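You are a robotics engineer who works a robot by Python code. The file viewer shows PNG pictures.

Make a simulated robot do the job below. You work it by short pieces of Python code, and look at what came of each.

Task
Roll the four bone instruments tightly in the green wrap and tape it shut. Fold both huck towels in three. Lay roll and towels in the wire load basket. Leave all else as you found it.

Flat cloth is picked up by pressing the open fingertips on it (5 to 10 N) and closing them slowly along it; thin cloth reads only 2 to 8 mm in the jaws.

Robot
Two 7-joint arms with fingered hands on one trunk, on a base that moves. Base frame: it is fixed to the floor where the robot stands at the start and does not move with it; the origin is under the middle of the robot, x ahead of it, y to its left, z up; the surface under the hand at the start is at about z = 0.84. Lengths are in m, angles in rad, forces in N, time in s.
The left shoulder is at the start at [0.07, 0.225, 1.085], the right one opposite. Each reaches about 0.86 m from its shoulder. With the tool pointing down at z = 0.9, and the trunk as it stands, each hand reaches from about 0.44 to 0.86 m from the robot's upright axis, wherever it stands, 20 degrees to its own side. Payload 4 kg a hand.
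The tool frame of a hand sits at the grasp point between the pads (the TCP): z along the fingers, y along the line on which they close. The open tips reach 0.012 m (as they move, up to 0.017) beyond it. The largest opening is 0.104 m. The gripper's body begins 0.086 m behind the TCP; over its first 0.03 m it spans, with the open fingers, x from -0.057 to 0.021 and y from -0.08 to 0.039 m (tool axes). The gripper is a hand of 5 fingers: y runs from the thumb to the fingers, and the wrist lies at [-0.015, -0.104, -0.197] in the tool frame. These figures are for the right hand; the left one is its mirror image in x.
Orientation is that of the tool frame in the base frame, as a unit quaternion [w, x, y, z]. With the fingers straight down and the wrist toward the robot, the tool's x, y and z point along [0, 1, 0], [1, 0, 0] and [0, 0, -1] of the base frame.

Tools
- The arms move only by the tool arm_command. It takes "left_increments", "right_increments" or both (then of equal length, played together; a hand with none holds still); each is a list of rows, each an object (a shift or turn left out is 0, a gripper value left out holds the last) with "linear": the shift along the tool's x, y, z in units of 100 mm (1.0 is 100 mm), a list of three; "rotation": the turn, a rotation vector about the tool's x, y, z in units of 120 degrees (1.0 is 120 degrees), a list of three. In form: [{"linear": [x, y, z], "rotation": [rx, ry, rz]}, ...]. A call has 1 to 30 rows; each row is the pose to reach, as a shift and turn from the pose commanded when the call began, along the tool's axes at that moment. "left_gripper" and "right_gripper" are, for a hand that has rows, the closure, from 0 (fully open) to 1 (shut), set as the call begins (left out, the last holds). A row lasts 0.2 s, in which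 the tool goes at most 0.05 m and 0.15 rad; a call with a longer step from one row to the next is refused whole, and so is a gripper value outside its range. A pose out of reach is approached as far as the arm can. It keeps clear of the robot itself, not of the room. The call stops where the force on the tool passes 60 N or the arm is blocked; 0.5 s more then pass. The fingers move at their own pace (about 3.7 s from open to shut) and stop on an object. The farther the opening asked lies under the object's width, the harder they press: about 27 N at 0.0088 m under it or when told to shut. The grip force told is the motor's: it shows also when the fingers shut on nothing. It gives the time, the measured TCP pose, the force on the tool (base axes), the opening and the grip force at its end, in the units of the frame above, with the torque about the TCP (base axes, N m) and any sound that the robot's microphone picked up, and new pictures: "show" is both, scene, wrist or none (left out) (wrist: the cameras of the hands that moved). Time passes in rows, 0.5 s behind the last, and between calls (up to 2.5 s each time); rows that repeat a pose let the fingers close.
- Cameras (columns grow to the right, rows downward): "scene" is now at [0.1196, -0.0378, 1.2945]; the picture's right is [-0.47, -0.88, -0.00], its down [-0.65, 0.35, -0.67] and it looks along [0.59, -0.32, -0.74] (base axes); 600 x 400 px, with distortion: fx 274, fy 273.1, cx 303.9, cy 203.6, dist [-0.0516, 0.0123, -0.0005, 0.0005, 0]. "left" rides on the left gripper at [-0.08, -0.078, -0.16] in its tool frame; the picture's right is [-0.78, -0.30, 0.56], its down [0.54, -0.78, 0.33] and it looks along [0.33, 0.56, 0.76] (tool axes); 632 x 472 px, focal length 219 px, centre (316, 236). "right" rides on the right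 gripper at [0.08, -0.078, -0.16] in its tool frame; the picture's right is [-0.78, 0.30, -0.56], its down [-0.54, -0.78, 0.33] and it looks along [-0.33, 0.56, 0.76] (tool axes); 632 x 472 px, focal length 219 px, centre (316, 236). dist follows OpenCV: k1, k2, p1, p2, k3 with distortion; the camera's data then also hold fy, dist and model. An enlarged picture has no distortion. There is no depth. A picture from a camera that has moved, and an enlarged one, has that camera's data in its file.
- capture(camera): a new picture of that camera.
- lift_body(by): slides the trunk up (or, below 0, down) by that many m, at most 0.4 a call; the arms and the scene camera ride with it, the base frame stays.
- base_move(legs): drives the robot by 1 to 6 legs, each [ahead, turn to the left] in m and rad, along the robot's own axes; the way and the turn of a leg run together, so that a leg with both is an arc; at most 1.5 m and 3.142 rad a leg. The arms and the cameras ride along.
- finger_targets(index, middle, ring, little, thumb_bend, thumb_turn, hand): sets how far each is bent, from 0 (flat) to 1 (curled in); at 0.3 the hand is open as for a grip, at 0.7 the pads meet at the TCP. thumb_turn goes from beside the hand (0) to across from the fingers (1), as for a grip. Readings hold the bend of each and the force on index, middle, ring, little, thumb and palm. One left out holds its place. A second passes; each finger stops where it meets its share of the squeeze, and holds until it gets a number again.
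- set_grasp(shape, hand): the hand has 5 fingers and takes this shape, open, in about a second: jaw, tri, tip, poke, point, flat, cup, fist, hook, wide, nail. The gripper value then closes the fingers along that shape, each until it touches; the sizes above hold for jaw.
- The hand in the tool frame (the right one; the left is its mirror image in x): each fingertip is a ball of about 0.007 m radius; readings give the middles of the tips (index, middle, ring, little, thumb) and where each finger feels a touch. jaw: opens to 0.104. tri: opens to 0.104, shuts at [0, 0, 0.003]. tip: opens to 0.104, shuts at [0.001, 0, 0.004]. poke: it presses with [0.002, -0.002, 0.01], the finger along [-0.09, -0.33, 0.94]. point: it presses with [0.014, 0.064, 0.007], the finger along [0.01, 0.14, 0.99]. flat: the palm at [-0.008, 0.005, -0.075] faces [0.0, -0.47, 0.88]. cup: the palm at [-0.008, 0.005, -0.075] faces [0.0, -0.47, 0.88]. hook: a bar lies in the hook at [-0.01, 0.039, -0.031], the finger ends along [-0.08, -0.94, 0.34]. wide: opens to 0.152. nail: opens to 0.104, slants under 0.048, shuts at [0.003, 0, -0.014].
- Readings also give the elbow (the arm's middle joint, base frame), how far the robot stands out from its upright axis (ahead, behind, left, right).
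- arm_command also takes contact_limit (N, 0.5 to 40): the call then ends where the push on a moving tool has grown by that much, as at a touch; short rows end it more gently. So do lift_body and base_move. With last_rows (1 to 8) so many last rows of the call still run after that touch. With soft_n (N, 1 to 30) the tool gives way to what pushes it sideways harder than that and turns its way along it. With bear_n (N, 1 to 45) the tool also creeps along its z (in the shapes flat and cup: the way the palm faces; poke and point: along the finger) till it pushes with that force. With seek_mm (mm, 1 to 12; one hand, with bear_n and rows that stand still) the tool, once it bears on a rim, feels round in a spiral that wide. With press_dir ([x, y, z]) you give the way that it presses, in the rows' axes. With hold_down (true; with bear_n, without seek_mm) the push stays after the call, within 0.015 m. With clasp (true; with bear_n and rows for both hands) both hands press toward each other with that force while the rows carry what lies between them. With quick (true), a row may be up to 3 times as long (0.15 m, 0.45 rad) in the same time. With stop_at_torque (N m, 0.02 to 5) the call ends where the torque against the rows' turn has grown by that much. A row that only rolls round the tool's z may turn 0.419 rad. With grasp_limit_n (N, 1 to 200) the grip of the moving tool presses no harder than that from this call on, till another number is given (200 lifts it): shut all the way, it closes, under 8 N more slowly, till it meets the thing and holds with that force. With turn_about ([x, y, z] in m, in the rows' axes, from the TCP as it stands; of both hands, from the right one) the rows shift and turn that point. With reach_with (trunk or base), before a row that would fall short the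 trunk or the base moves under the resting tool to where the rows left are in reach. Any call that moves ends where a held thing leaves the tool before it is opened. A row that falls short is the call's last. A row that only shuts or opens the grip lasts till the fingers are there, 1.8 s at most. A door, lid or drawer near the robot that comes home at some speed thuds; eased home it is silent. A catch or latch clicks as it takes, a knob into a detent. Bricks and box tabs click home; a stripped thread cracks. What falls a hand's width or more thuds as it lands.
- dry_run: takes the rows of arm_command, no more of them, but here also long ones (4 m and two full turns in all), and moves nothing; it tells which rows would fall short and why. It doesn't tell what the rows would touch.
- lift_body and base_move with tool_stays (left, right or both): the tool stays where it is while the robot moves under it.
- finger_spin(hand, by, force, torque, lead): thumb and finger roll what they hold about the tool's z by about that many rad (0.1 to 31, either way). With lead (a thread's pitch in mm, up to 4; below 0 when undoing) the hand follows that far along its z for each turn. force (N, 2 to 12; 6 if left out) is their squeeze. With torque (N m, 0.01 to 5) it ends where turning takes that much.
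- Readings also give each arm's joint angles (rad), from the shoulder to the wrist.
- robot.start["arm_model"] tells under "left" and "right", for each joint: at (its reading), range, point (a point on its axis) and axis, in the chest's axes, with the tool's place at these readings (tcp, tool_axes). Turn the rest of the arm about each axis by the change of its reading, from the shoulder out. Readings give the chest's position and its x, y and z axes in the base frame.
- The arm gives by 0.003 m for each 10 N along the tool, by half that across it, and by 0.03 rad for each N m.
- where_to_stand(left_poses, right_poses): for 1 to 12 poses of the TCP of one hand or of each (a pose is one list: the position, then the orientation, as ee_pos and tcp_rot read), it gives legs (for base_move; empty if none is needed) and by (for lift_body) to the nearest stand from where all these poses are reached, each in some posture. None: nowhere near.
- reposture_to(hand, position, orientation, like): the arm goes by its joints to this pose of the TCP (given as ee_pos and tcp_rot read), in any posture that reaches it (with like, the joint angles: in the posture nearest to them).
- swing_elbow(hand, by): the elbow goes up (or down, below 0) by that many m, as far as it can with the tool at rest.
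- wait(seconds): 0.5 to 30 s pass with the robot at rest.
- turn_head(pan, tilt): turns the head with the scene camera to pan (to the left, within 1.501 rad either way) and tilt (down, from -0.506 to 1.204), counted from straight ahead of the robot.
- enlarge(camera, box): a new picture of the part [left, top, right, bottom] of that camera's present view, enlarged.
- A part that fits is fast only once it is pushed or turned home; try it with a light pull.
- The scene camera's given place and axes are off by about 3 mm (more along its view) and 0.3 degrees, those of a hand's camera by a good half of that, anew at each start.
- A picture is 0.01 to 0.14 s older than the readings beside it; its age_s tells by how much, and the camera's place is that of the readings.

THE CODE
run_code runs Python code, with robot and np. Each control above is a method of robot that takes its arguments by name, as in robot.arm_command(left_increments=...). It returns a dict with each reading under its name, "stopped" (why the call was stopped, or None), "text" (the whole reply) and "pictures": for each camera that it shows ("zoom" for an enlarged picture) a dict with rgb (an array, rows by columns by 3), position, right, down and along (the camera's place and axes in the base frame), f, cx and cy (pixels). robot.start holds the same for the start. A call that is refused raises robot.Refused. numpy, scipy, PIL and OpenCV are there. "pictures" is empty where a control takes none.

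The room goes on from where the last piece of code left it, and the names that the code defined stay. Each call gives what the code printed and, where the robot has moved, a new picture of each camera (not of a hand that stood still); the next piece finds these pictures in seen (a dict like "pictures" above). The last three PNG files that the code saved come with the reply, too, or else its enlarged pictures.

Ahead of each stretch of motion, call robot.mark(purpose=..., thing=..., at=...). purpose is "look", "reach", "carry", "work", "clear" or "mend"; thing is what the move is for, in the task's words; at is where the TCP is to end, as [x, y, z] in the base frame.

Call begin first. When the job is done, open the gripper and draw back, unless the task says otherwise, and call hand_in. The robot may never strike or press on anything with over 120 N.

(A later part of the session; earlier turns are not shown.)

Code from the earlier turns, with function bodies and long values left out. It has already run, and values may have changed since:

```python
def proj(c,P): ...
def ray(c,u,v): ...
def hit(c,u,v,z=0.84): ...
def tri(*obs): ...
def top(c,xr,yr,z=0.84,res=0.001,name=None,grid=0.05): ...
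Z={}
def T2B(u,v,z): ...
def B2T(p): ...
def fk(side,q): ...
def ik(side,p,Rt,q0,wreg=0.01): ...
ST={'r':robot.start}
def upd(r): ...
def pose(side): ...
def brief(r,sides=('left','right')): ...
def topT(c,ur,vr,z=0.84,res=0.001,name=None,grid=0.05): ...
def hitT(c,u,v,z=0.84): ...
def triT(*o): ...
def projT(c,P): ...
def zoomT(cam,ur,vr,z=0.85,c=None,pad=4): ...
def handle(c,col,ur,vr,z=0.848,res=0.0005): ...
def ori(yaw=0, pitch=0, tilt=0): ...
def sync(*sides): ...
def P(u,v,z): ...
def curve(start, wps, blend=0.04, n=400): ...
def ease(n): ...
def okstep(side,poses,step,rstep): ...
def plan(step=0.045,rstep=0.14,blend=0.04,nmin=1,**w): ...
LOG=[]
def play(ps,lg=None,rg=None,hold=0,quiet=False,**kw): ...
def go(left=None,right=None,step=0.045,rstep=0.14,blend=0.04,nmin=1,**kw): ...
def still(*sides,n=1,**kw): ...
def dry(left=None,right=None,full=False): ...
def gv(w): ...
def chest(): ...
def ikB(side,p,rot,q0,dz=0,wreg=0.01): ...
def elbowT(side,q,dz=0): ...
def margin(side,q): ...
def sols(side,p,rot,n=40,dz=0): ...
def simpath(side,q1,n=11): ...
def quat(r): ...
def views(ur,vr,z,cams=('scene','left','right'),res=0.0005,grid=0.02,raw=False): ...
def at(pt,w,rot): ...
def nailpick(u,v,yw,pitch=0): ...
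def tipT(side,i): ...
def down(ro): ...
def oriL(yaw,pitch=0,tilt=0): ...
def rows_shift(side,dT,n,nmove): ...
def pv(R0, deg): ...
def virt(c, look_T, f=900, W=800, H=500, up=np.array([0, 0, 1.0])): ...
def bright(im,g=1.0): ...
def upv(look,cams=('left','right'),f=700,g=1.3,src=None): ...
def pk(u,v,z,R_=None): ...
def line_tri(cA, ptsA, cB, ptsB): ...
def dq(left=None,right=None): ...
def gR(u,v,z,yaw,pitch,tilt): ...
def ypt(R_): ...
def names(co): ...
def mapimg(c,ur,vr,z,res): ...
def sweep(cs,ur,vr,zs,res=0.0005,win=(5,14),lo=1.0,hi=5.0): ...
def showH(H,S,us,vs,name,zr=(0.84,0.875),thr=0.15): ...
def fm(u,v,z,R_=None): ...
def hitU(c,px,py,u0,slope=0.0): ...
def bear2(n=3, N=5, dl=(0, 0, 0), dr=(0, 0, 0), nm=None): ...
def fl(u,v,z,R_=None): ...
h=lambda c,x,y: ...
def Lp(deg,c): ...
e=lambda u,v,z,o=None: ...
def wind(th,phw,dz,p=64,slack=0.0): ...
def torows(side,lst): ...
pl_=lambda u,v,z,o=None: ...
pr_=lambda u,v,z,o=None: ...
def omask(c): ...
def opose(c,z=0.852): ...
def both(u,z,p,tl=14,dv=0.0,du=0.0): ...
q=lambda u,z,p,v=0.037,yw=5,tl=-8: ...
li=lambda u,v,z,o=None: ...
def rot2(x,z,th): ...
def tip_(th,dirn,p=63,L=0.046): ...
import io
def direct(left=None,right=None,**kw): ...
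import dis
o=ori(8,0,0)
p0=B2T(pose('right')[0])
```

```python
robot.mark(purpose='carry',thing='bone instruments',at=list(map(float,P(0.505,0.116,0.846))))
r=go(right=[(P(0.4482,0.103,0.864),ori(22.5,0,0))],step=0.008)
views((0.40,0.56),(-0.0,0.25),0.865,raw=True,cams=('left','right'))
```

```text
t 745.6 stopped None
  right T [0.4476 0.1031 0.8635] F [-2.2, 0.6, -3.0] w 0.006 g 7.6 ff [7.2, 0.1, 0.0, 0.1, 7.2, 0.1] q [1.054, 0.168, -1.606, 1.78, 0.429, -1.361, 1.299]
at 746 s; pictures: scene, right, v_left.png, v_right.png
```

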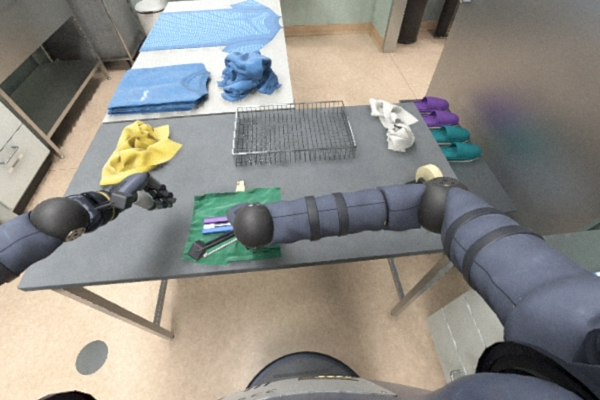

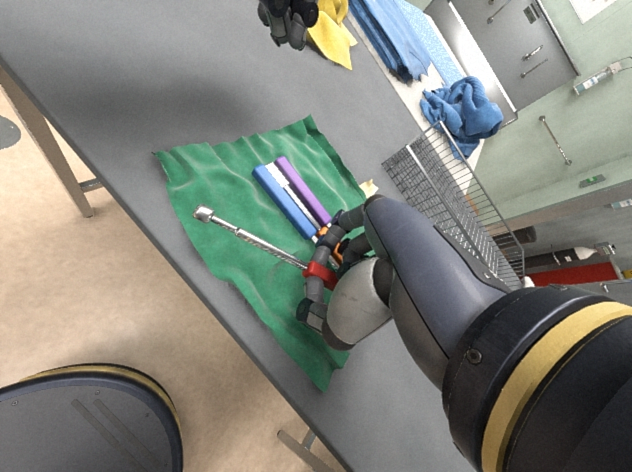

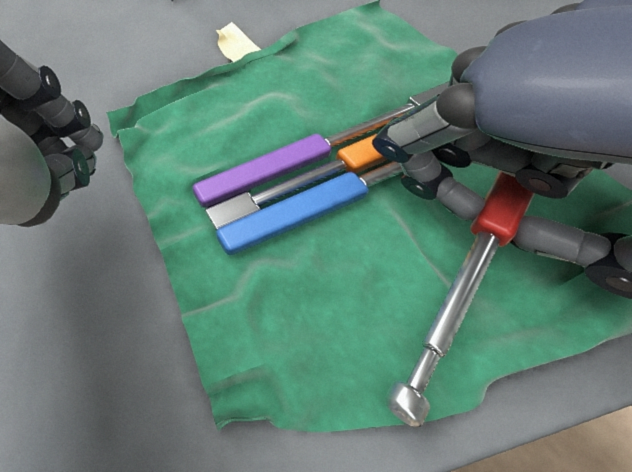

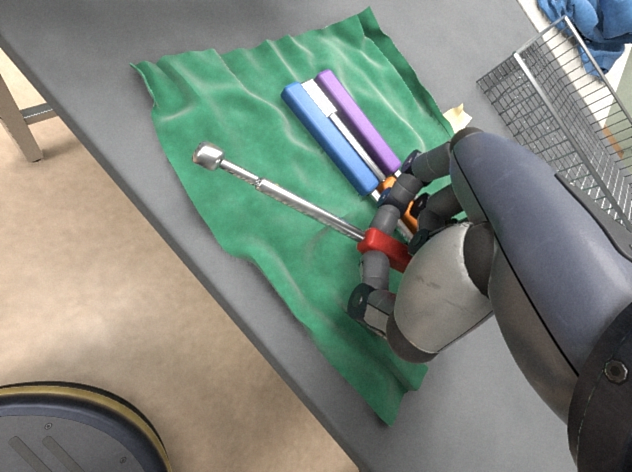

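```python
hd=triT((Z['left'],410,404),(Z['right'],208,155)); rt=triT((Z['left'],487,237),(Z['right'],361,238))
print(hd,rt)
bl=triT((Z['left'],231,211),(Z['right'],312,92)); print('blade',bl)
print('blue end',triT((Z['left'],222,238),(Z['right'],291,88)),'purple end',triT((Z['left'],199,192),(Z['right'],325,74)))
print(B2T(pose('right')[0]))
```

```text
(array([0.4016, 0.1892, 0.8836]), array([0.0004, 0.0004])) (array([0.4396, 0.1166, 0.8774]), array([0.0009, 0.0009]))
blade (array([0.495 , 0.2034, 0.8561]), array([0.001, 0.001]))
blue end (array([0.4859, 0.2139, 0.8509]), array([0.0002, 0.0002])) purple end (array([0.5147, 0.2126, 0.8542]), array([0.0008, 0.0008]))
[0.4476 0.1031 0.8635]
at 746 s; pictures: none, as the robot has not moved
```

```python
o=ori(-4.3,0,3)
robot.mark(purpose='carry',thing='bone instruments',at=list(map(float,P(0.5035,0.112,0.8455))))
r=go(right=[(P(0.500,0.111,0.864),o),(P(0.5035,0.112,0.856),o),(P(0.5035,0.112,0.8465),o)],step=0.012,rstep=0.08,blend=0.006)
views((0.46,0.55),(0.03,0.23),0.858,raw=True,cams=('left','right'))
```

```text
t 747.7 stopped None
  right T [0.5041 0.1114 0.8467] F [-2.3, -0.9, 0.6] w 0.0064 g 7.7 ff [8.2, 0.0, 0.0, 0.0, 7.6, 0.0] q [1.018, -0.045, -1.545, 1.421, 0.367, -1.573, 1.539]
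at 748 s; pictures: scene, right, v_left.png, v_right.png
```

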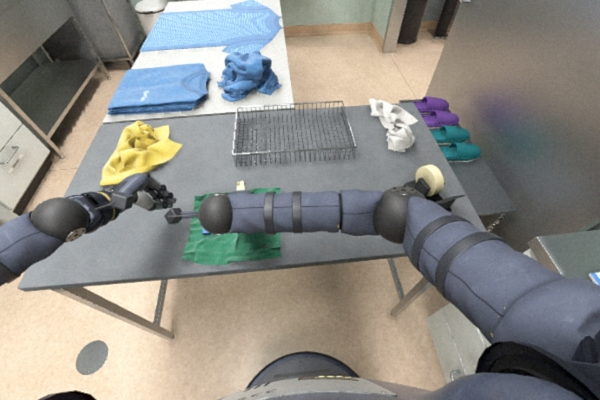

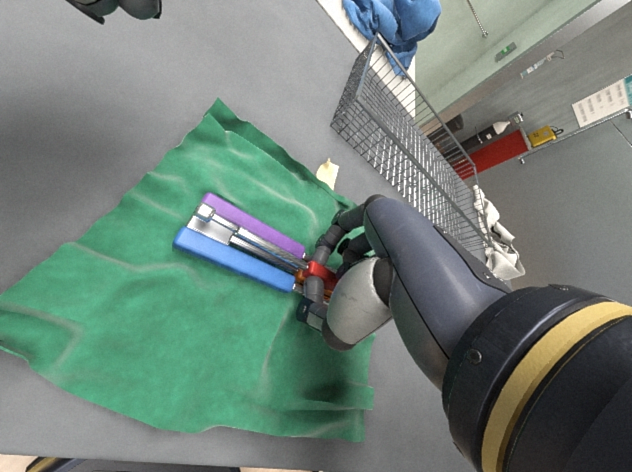

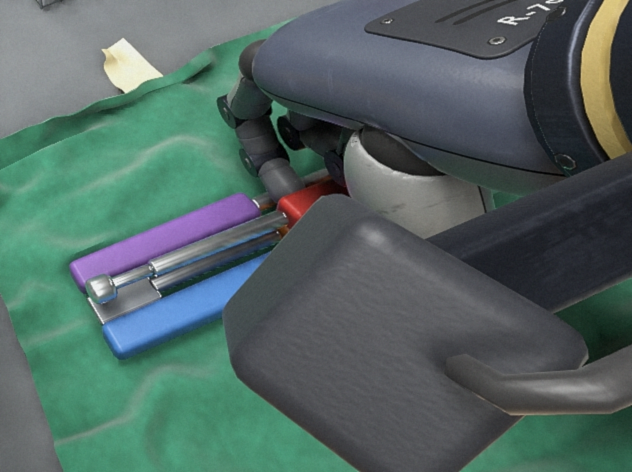

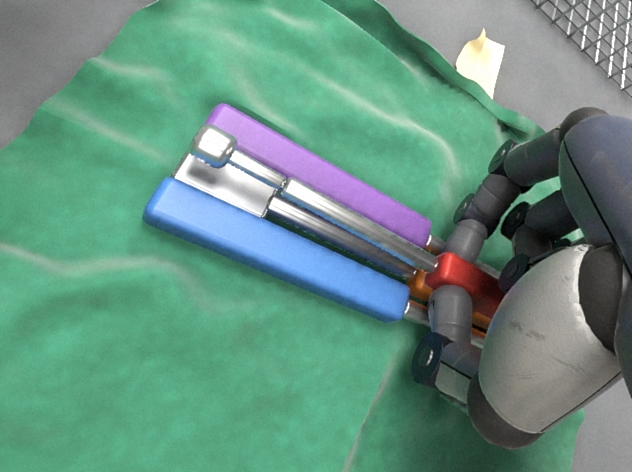

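```python
print(triT((Z['left'],101,289),(Z['right'],213,146)), triT((Z['left'],280,218),(Z['right'],441,268)))
r=go(right=[(P(0.5032,0.1125,0.8435),o)],step=0.002)
print(ST['r']['right_contact_force'])
robot.mark(purpose='clear',thing='bone instruments',at=list(map(float,P(0.46,0.03,0.905))))
r=still('right',n=2,rg=gv(0.022))
r=go(right=[(P(0.5032,0.1125,0.872),o),(P(0.47,0.04,0.905),ori(0,0,-8))],step=0.025,blend=0.015)
views((0.38,0.66),(-0.01,0.27),0.85,raw=True)
for c in ('left','right'):
    topT(Z[c],(0.37,0.66),(-0.03,0.28),z=0.846,res=0.0004,name=f't_{c}.png',grid=0.02)
```

```text
(array([0.4999, 0.2099, 0.8663]), array([0.0011, 0.0011])) (array([0.4852, 0.1487, 0.9004]), array([0.0018, 0.0018]))
t 748.3 stopped None
  right T [0.5032 0.1129 0.846 ] F [-1.1, -0.8, 5.0] w 0.0068 g 8.3 ff [12.1, 0.0, 0.0, 0.1, 9.2, 0.0] q [1.016, -0.045, -1.545, 1.419, 0.368, -1.564, 1.532]
[-1.1, -0.8, 5.0]
t 749.2 stopped None
  right T [0.5031 0.1132 0.8436] F [-2.7, 0.4, 6.3] w 0.0204 g 0.2 ff [4.9, 0.0, 0.0, 0.0, 0.0, 0.0] q [1.012, -0.045, -1.546, 1.415, 0.365, -1.557, 1.534]
t 751.0 stopped None
  right T [0.4692 0.0395 0.903 ] F [-0.9, 0.9, 0.1] w 0.0224 g 0.0 ff [0.0, 0.0, 0.0, 0.0, 0.1, 0.0] q [1.019, 0.321, -1.463, 1.939, 0.41, -1.546, 1.58]
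at 751 s; pictures: scene, right, v_right.png, t_left.png, t_right.png
```

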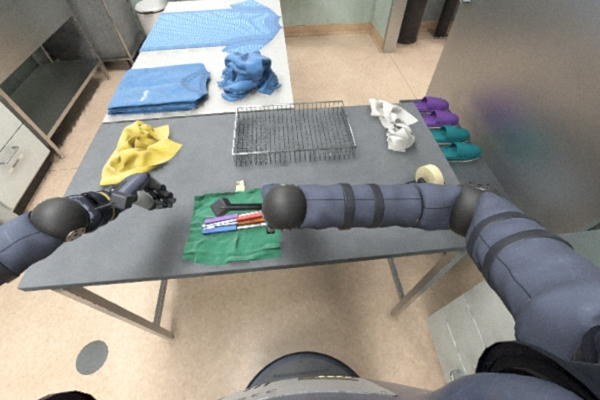

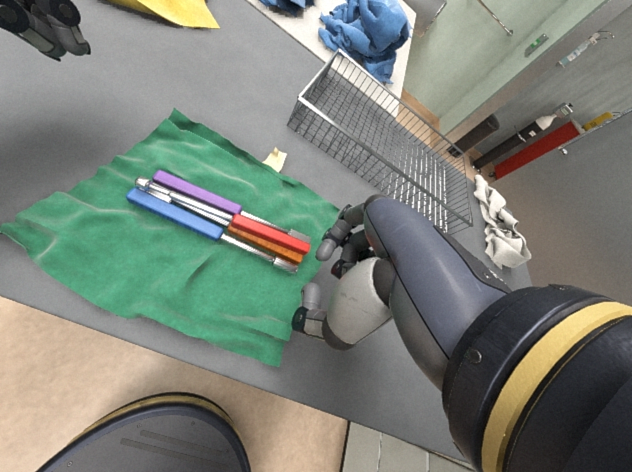

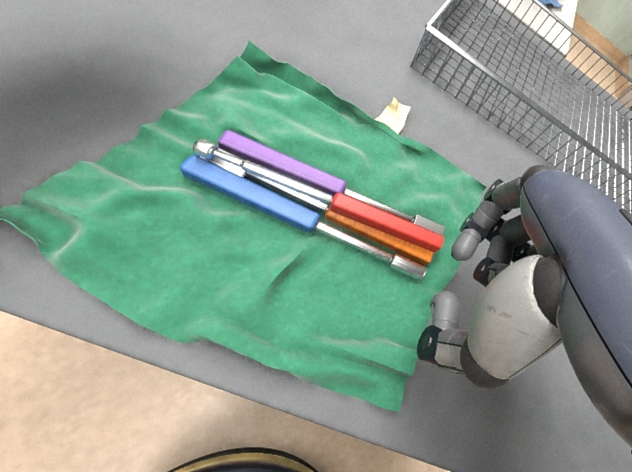

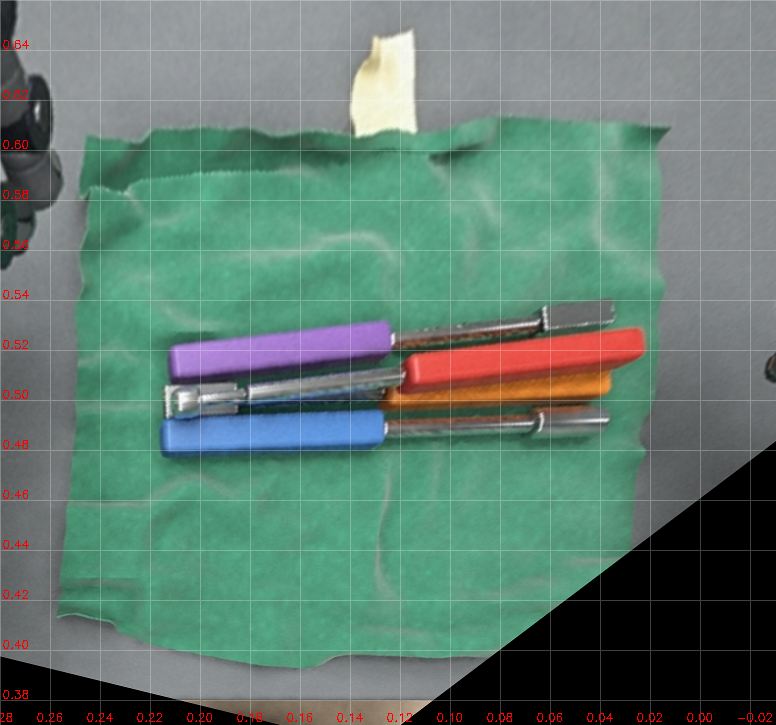

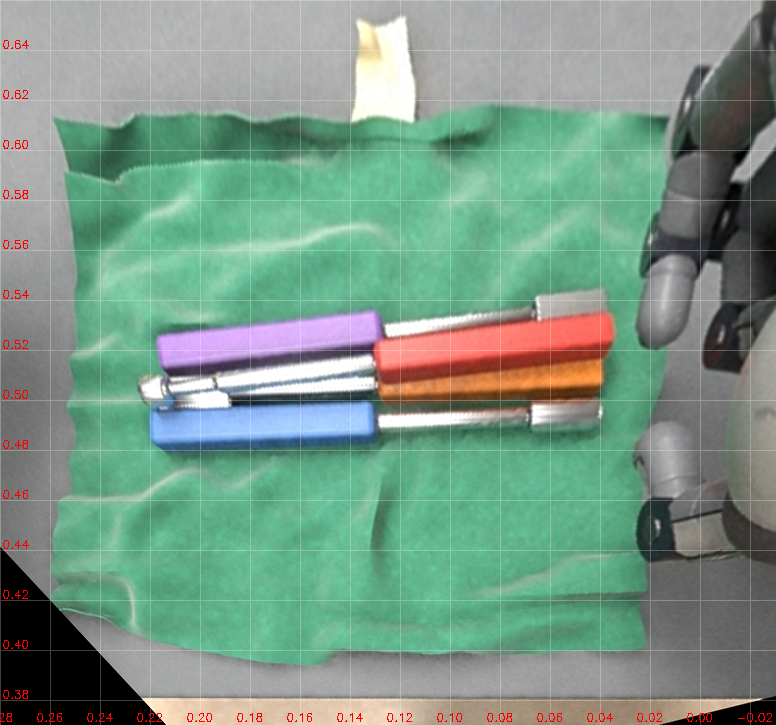

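```python
s=io.StringIO(); dis.dis(both,file=s)
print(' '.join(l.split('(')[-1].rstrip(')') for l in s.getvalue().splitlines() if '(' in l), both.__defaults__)
print(type(LOG), len(LOG)); print(LOG[-1] if len(LOG) else None)
def two(uL,vL,uR,vR,z,p,tl=9,yw=0,zR=None):
    return (P(uL,vL,z),ori(yw,p,tl)),(P(uR,vR,z if zR is None else zR),ori(-yw,p,-tl))
seq=[two(0.437,0.230,0.430,0.049,0.88,0),two(0.437,0.230,0.430,0.049,0.853,0),two(0.46,0.23,0.46,0.045,0.895,-15),two(0.50,0.23,0.505,0.045,0.885,-35),two(0.515,0.23,0.52,0.045,0.868,-48)]
print(dq(left=[a for a,b in seq],right=[b for a,b in seq]))
```

```text
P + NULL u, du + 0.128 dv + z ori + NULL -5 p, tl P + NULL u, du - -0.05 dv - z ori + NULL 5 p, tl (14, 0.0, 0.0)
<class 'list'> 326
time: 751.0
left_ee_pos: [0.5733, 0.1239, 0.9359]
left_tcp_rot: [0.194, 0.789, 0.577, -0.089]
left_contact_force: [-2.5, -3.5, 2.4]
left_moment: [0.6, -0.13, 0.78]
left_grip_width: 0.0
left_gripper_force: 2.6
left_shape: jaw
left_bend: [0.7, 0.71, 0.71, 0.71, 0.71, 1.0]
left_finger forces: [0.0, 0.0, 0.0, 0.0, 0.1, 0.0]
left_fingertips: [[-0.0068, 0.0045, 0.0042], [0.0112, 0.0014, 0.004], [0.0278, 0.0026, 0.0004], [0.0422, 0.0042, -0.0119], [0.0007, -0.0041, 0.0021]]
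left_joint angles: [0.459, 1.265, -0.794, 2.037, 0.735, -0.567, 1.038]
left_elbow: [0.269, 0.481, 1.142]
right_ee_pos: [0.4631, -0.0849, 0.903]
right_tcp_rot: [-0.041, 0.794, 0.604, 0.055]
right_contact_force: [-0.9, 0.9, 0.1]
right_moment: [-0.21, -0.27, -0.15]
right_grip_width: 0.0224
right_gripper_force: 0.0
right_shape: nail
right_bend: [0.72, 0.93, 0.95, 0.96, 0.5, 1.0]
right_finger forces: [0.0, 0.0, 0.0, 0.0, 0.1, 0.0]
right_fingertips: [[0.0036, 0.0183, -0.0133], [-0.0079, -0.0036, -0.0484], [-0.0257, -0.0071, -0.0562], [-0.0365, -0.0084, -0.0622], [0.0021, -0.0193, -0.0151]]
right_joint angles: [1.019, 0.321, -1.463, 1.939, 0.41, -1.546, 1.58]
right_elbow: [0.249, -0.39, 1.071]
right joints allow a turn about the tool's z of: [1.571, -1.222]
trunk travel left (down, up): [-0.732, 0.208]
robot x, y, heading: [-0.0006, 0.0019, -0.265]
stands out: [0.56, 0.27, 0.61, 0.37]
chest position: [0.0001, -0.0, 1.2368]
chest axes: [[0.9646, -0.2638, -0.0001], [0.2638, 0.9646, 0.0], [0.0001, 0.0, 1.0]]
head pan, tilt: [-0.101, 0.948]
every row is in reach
at 751 s; pictures: scene
```

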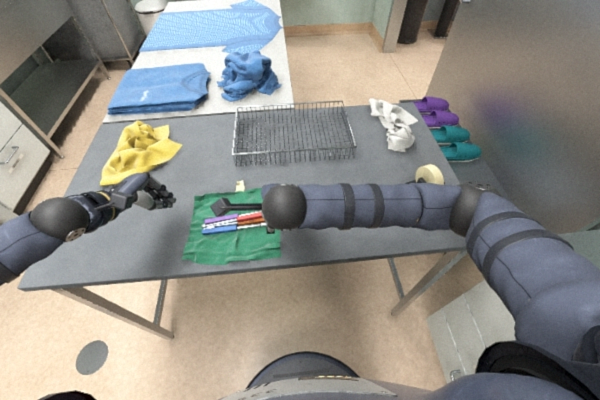

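```python
def two(uL,vL,uR,vR,z,p,tl=10,yw=-3,zR=None):
    return (P(uL,vL,z),ori(yw,p,tl)),(P(uR,vR,z if zR is None else zR),ori(-yw,p,-tl))
def LR(seq): return dict(left=[a for a,b in seq],right=[b for a,b in seq])
robot.mark(purpose='reach',thing='green wrap',at=list(map(float,P(0.4305,0.047,0.854))))
r=robot.set_grasp(shape='jaw',hand='right'); upd(r); sync()
seq=[two(0.455,0.245,0.440,0.045,0.895,0),two(0.4385,0.232,0.4305,0.047,0.872,0)]
r=go(**LR(seq),step=0.010,lg=gv(0.035),rg=gv(0.035))
print(ST['r']['left_grip_width'],ST['r']['right_grip_width'])
for s_ in ('left','right'): print([np.round(tipT(s_,i),4) for i in range(5)])
views((0.37,0.56),(-0.01,0.28),0.845,raw=True)
```

```text
t 755.1 stopped None
  left T [0.438  0.2317 0.8721] F [-1.0, -1.0, 1.0] w 0.0368 g 0.0 ff [0.0, 0.0, 0.1, 0.1, 0.0, 0.0] q [0.431, 1.175, -0.922, 2.213, 0.527, -0.951, 1.127]
  right T [0.4302 0.0468 0.8721] F [-1.6, 0.5, -0.4] w 0.0352 g 0.0 ff [0.0, 0.0, 0.1, 0.0, 0.0, 0.0] q [0.93, 0.342, -1.517, 2.0, 0.309, -1.501, 1.613]
0.0368 0.0352
[array([0.4613, 0.2239, 0.8684]), array([0.4636, 0.2402, 0.8667]), array([0.4648, 0.2576, 0.867 ]), array([0.4669, 0.2733, 0.876 ]), array([0.4124, 0.2324, 0.8696])]
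[array([0.4533, 0.0549, 0.8693]), array([0.4561, 0.0377, 0.8657]), array([0.456 , 0.0215, 0.8672]), array([0.4594, 0.0035, 0.8758]), array([0.4041, 0.0459, 0.8695])]
at 755 s; pictures: scene, right, left, v_scene.png, v_left.png, v_right.png
```

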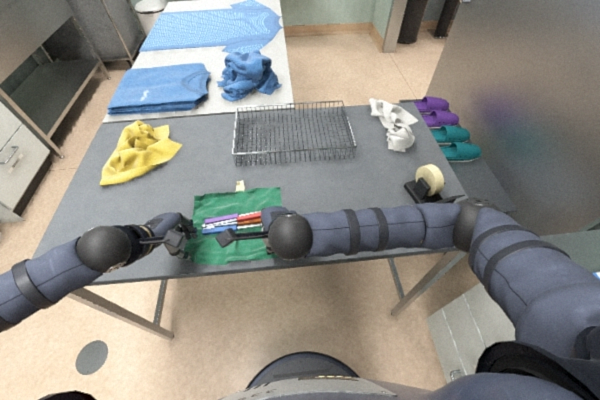

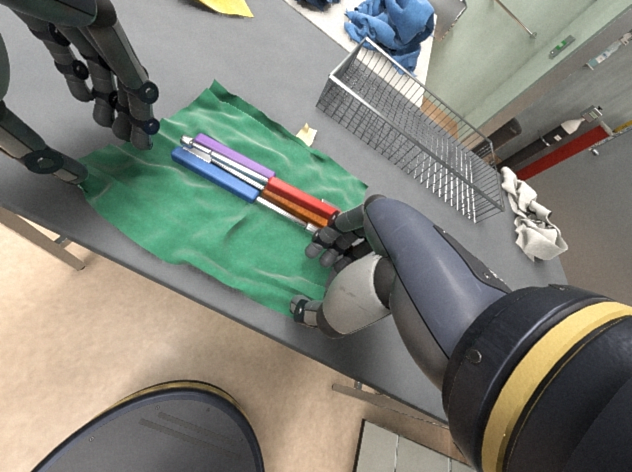

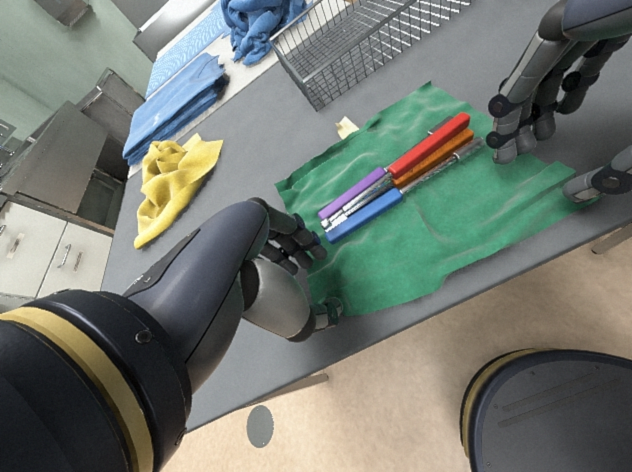

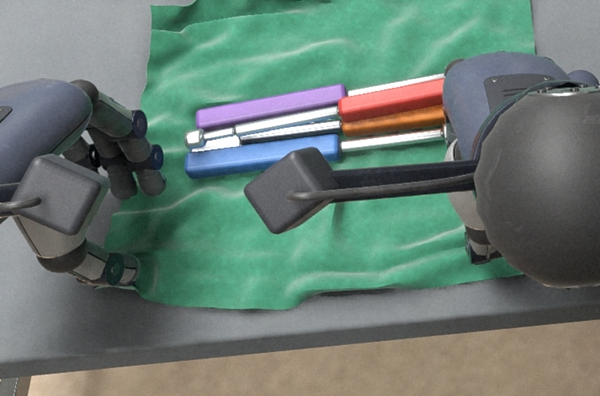

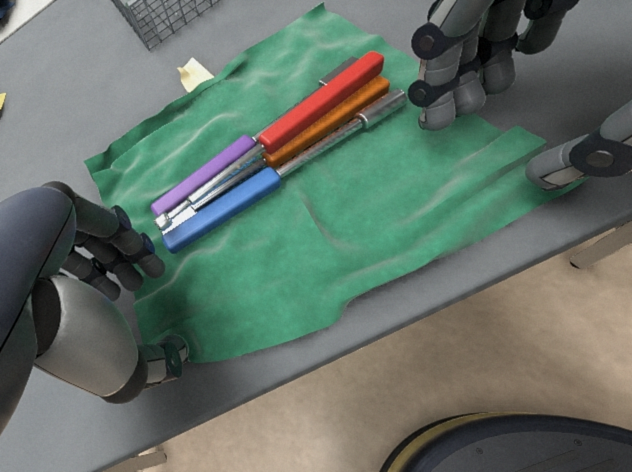

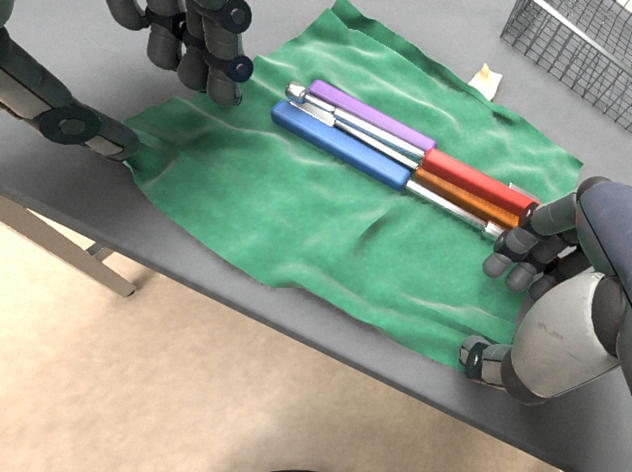

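```python
robot.mark(purpose='reach',thing='green wrap',at=list(map(float,P(0.432,0.047,0.853))))
r=go(**LR([two(0.4395,0.232,0.432,0.047,0.8545,3)]),step=0.010)
r=still('left','right',n=3,bear_n=7); sync()
r=still('left','right',n=9,bear_n=7,lg=1.0,rg=1.0,grasp_limit_n=7); sync()
print(ST['r']['left_grip_width'],ST['r']['right_grip_width'])
views((0.37,0.56),(-0.01,0.28),0.85,raw=True)
```

```text
t 756.0 stopped None
  left T [0.44   0.2319 0.8541] F [-3.2, 1.6, 3.0] w 0.0368 g 0.0 ff [0.1, 0.0, 0.0, 0.0, 0.0, 0.0] q [0.365, 1.159, -0.925, 2.183, 0.4, -0.88, 1.175]
  right T [0.4317 0.0465 0.8548] F [-1.4, 0.7, 0.6] w 0.0352 g 0.0 ff [0.1, 0.2, 0.1, 0.1, 0.0, 0.1] q [0.906, 0.347, -1.573, 1.981, 0.202, -1.459, 1.649]
t 757.1 stopped None
  left T [0.4391 0.2315 0.8542] F [-0.1, -0.6, 6.6] w 0.0348 g 0.0 ff [0.0, 0.0, 0.1, 0.1, 1.5, 0.0] q [0.358, 1.155, -0.925, 2.187, 0.379, -0.885, 1.18]
  right T [0.4318 0.0482 0.8534] F [-3.7, 1.1, 6.5] w 0.0356 g 0.0 ff [0.0, 0.0, 0.0, 0.0, 5.2, 0.1] q [0.902, 0.342, -1.571, 1.97, 0.204, -1.452, 1.648]
t 761.0 stopped None
  left T [0.4403 0.2313 0.8537] F [-0.7, 0.6, 7.2] w 0.0 g 6.9 ff [0.0, 3.6, 0.0, 0.0, 0.0, 0.0] q [0.356, 1.154, -0.923, 2.185, 0.368, -0.881, 1.182]
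  right T [0.4335 0.0491 0.8538] F [-0.2, 0.3, 6.9] w 0.0 g 6.7 ff [0.1, 3.3, 0.0, 0.0, 0.8, 0.0] q [0.902, 0.34, -1.571, 1.969, 0.194, -1.452, 1.648]
0.0 0.0
at 761 s; pictures: scene, right, left, v_scene.png, v_left.png, v_right.png
```

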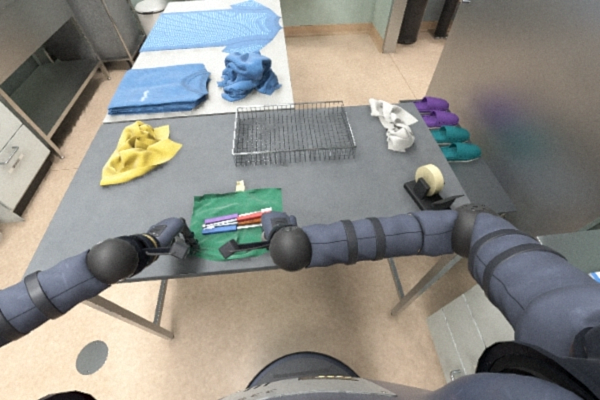

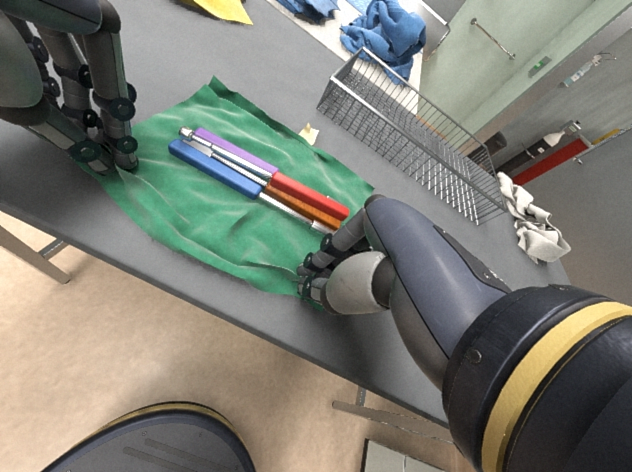

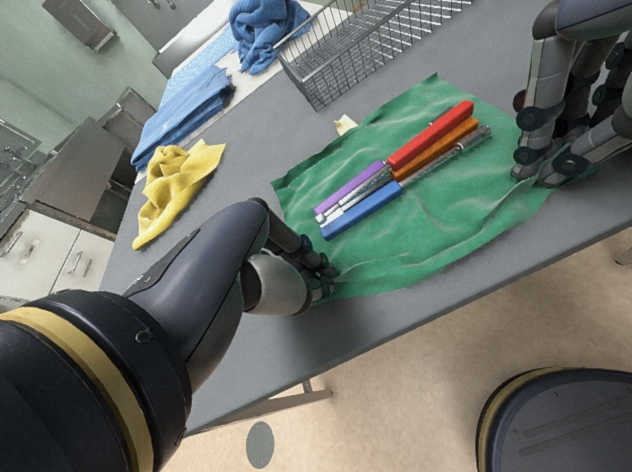

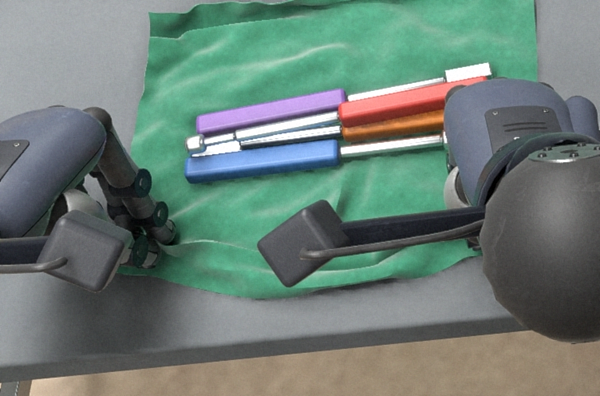

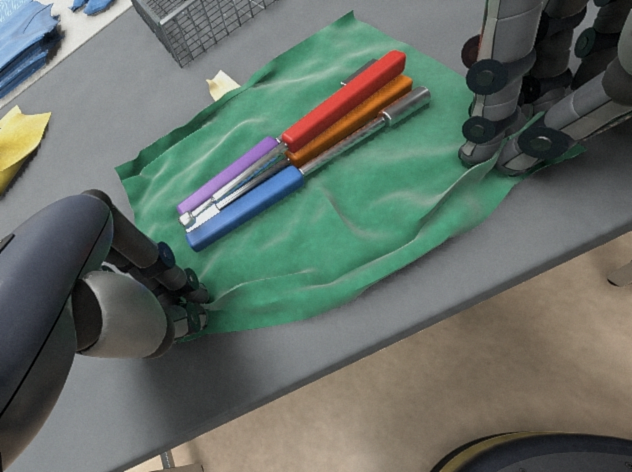

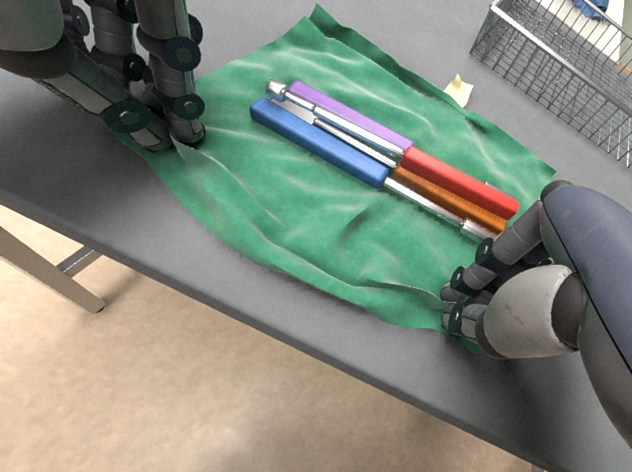

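```python
robot.mark(purpose='work',thing='green wrap',at=list(map(float,P(0.458,0.043,0.885))))
r=still('left','right',n=2,lg=1.0,rg=1.0,grasp_limit_n=15); sync()
r=go(**LR([two(0.442,0.233,0.438,0.047,0.868,0),two(0.456,0.234,0.458,0.043,0.885,-10)]),step=0.008,rstep=0.06)
views((0.39,0.58),(-0.01,0.28),0.86,raw=True)
```

```text
t 761.6 stopped None
  left T [0.4403 0.2309 0.8536] F [-1.0, -0.7, 6.5] w 0.0 g 15.5 ff [0.0, 4.3, 0.1, 0.1, 0.0, 0.0] q [0.356, 1.154, -0.923, 2.185, 0.368, -0.881, 1.182]
  right T [0.433  0.049  0.8535] F [-0.8, 1.1, 6.1] w 0.0 g 14.9 ff [0.0, 0.4, 0.5, 0.0, 1.4, 0.0] q [0.901, 0.34, -1.571, 1.969, 0.194, -1.452, 1.648]
t 763.8 stopped None
  left T [0.4562 0.2342 0.8812] F [-1.3, 2.1, 1.4] w 0.0 g 6.4 ff [0.0, 0.0, 0.1, 0.0, 0.1, 0.1] q [0.6, 1.086, -0.923, 2.084, 0.841, -1.129, 0.944]
  right T [0.4577 0.0426 0.8793] F [-3.3, 1.3, -3.3] w 0.0 g 6.5 ff [0.0, 0.0, 0.0, 0.0, 0.1, 0.0] q [0.99, 0.333, -1.412, 1.859, 0.593, -1.45, 1.471]
at 764 s; pictures: scene, right, left, v_scene.png, v_left.png, v_right.png
```

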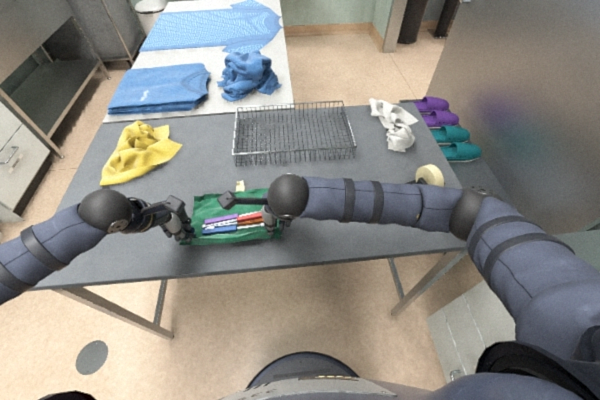

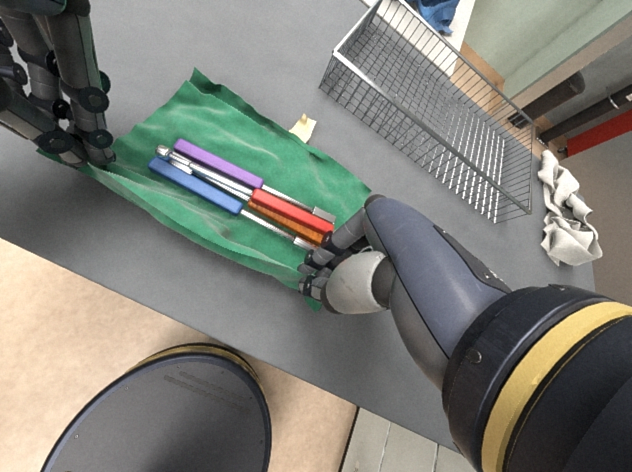

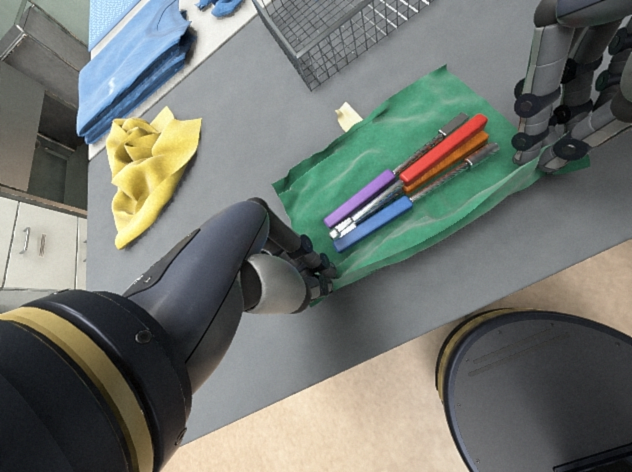

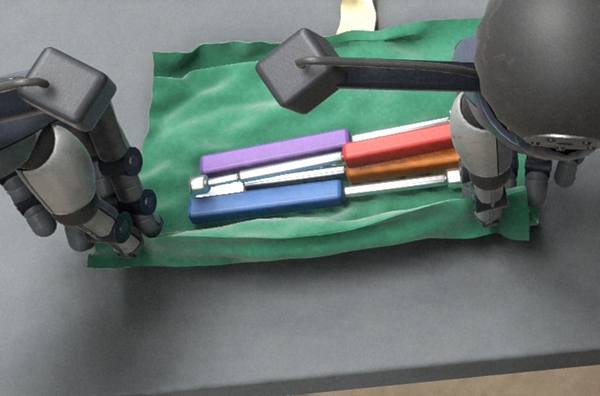

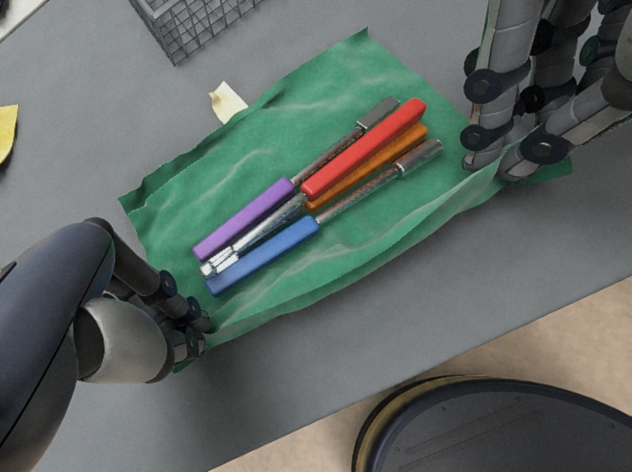

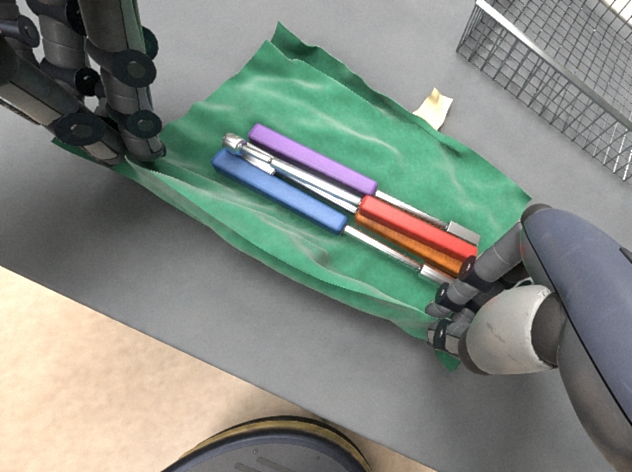

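```python
sync()
seq=[two(0.476,0.235,0.481,0.042,0.896,-22),two(0.505,0.235,0.512,0.041,0.892,-36),two(0.526,0.235,0.535,0.041,0.876,-46,zR=0.880)]
print(dq(**LR(seq)))
robot.mark(purpose='work',thing='green wrap',at=list(map(float,seq[-1][1][0])))
r=go(**LR(seq),step=0.008,rstep=0.07)
views((0.43,0.64),(-0.01,0.28),0.86,raw=True)
```

```text
every row is in reach
t 766.9 stopped None
  left T [0.526  0.2346 0.876 ] F [-2.9, 0.6, -1.0] w 0.0 g 6.6 ff [0.0, 0.0, 0.1, 0.0, 0.0, 0.0] q [0.983, 0.623, -1.004, 1.225, 1.255, -1.66, 0.536]
  right T [0.5354 0.0411 0.8799] F [-3.3, 1.4, -0.4] w 0.0 g 6.9 ff [0.0, 0.0, 0.0, 0.1, 0.0, 0.0] q [1.147, 0.021, -1.22, 0.885, 1.241, -1.559, 0.85]
at 767 s; pictures: scene, right, left, v_scene.png, v_left.png, v_right.png
```

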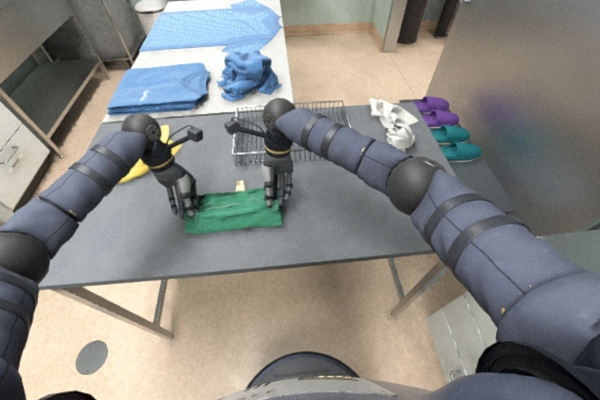

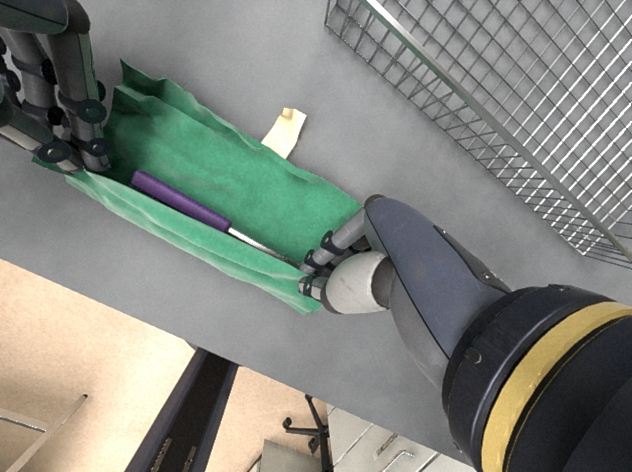

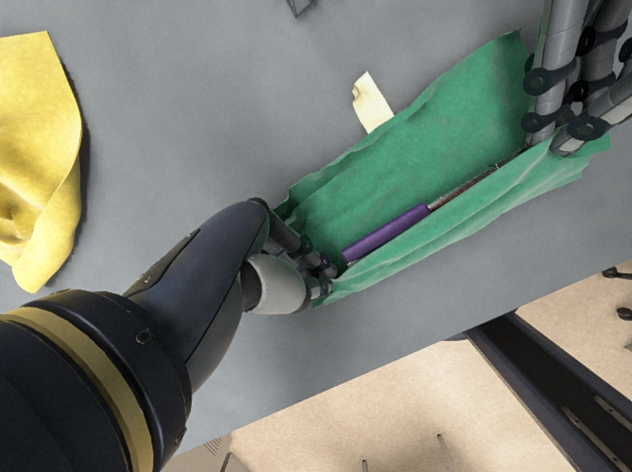

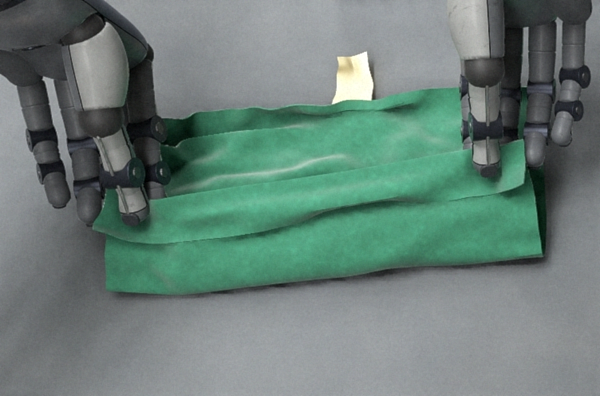

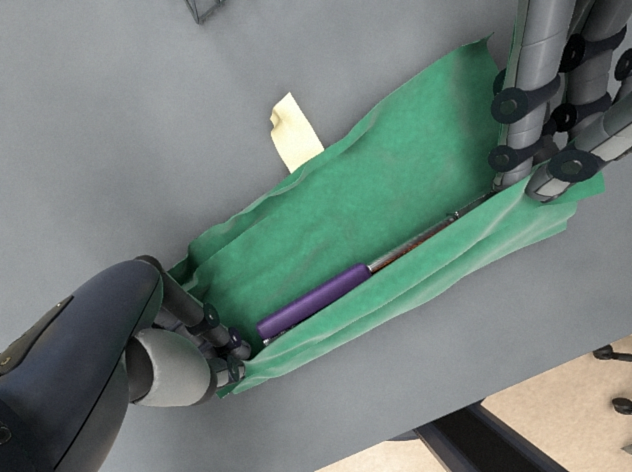

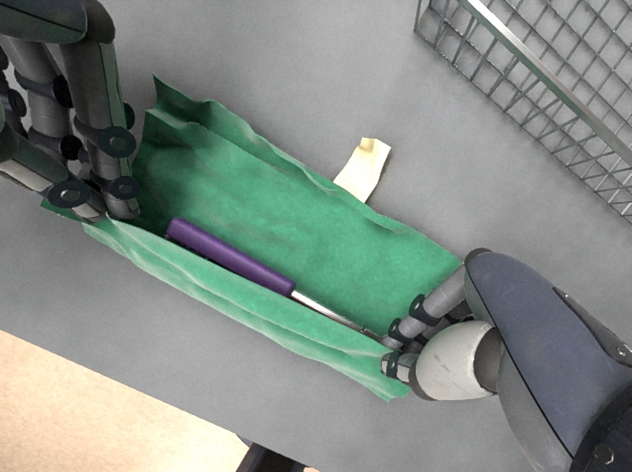

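```python
for c in ('scene','left','right'):
    topT(Z[c],(0.43,0.66),(-0.01,0.28),z=0.849,res=0.0003,name=f't_{c}.png',grid=0.02)
```

```text
at 767 s; pictures: t_scene.png, t_left.png, t_right.png
```

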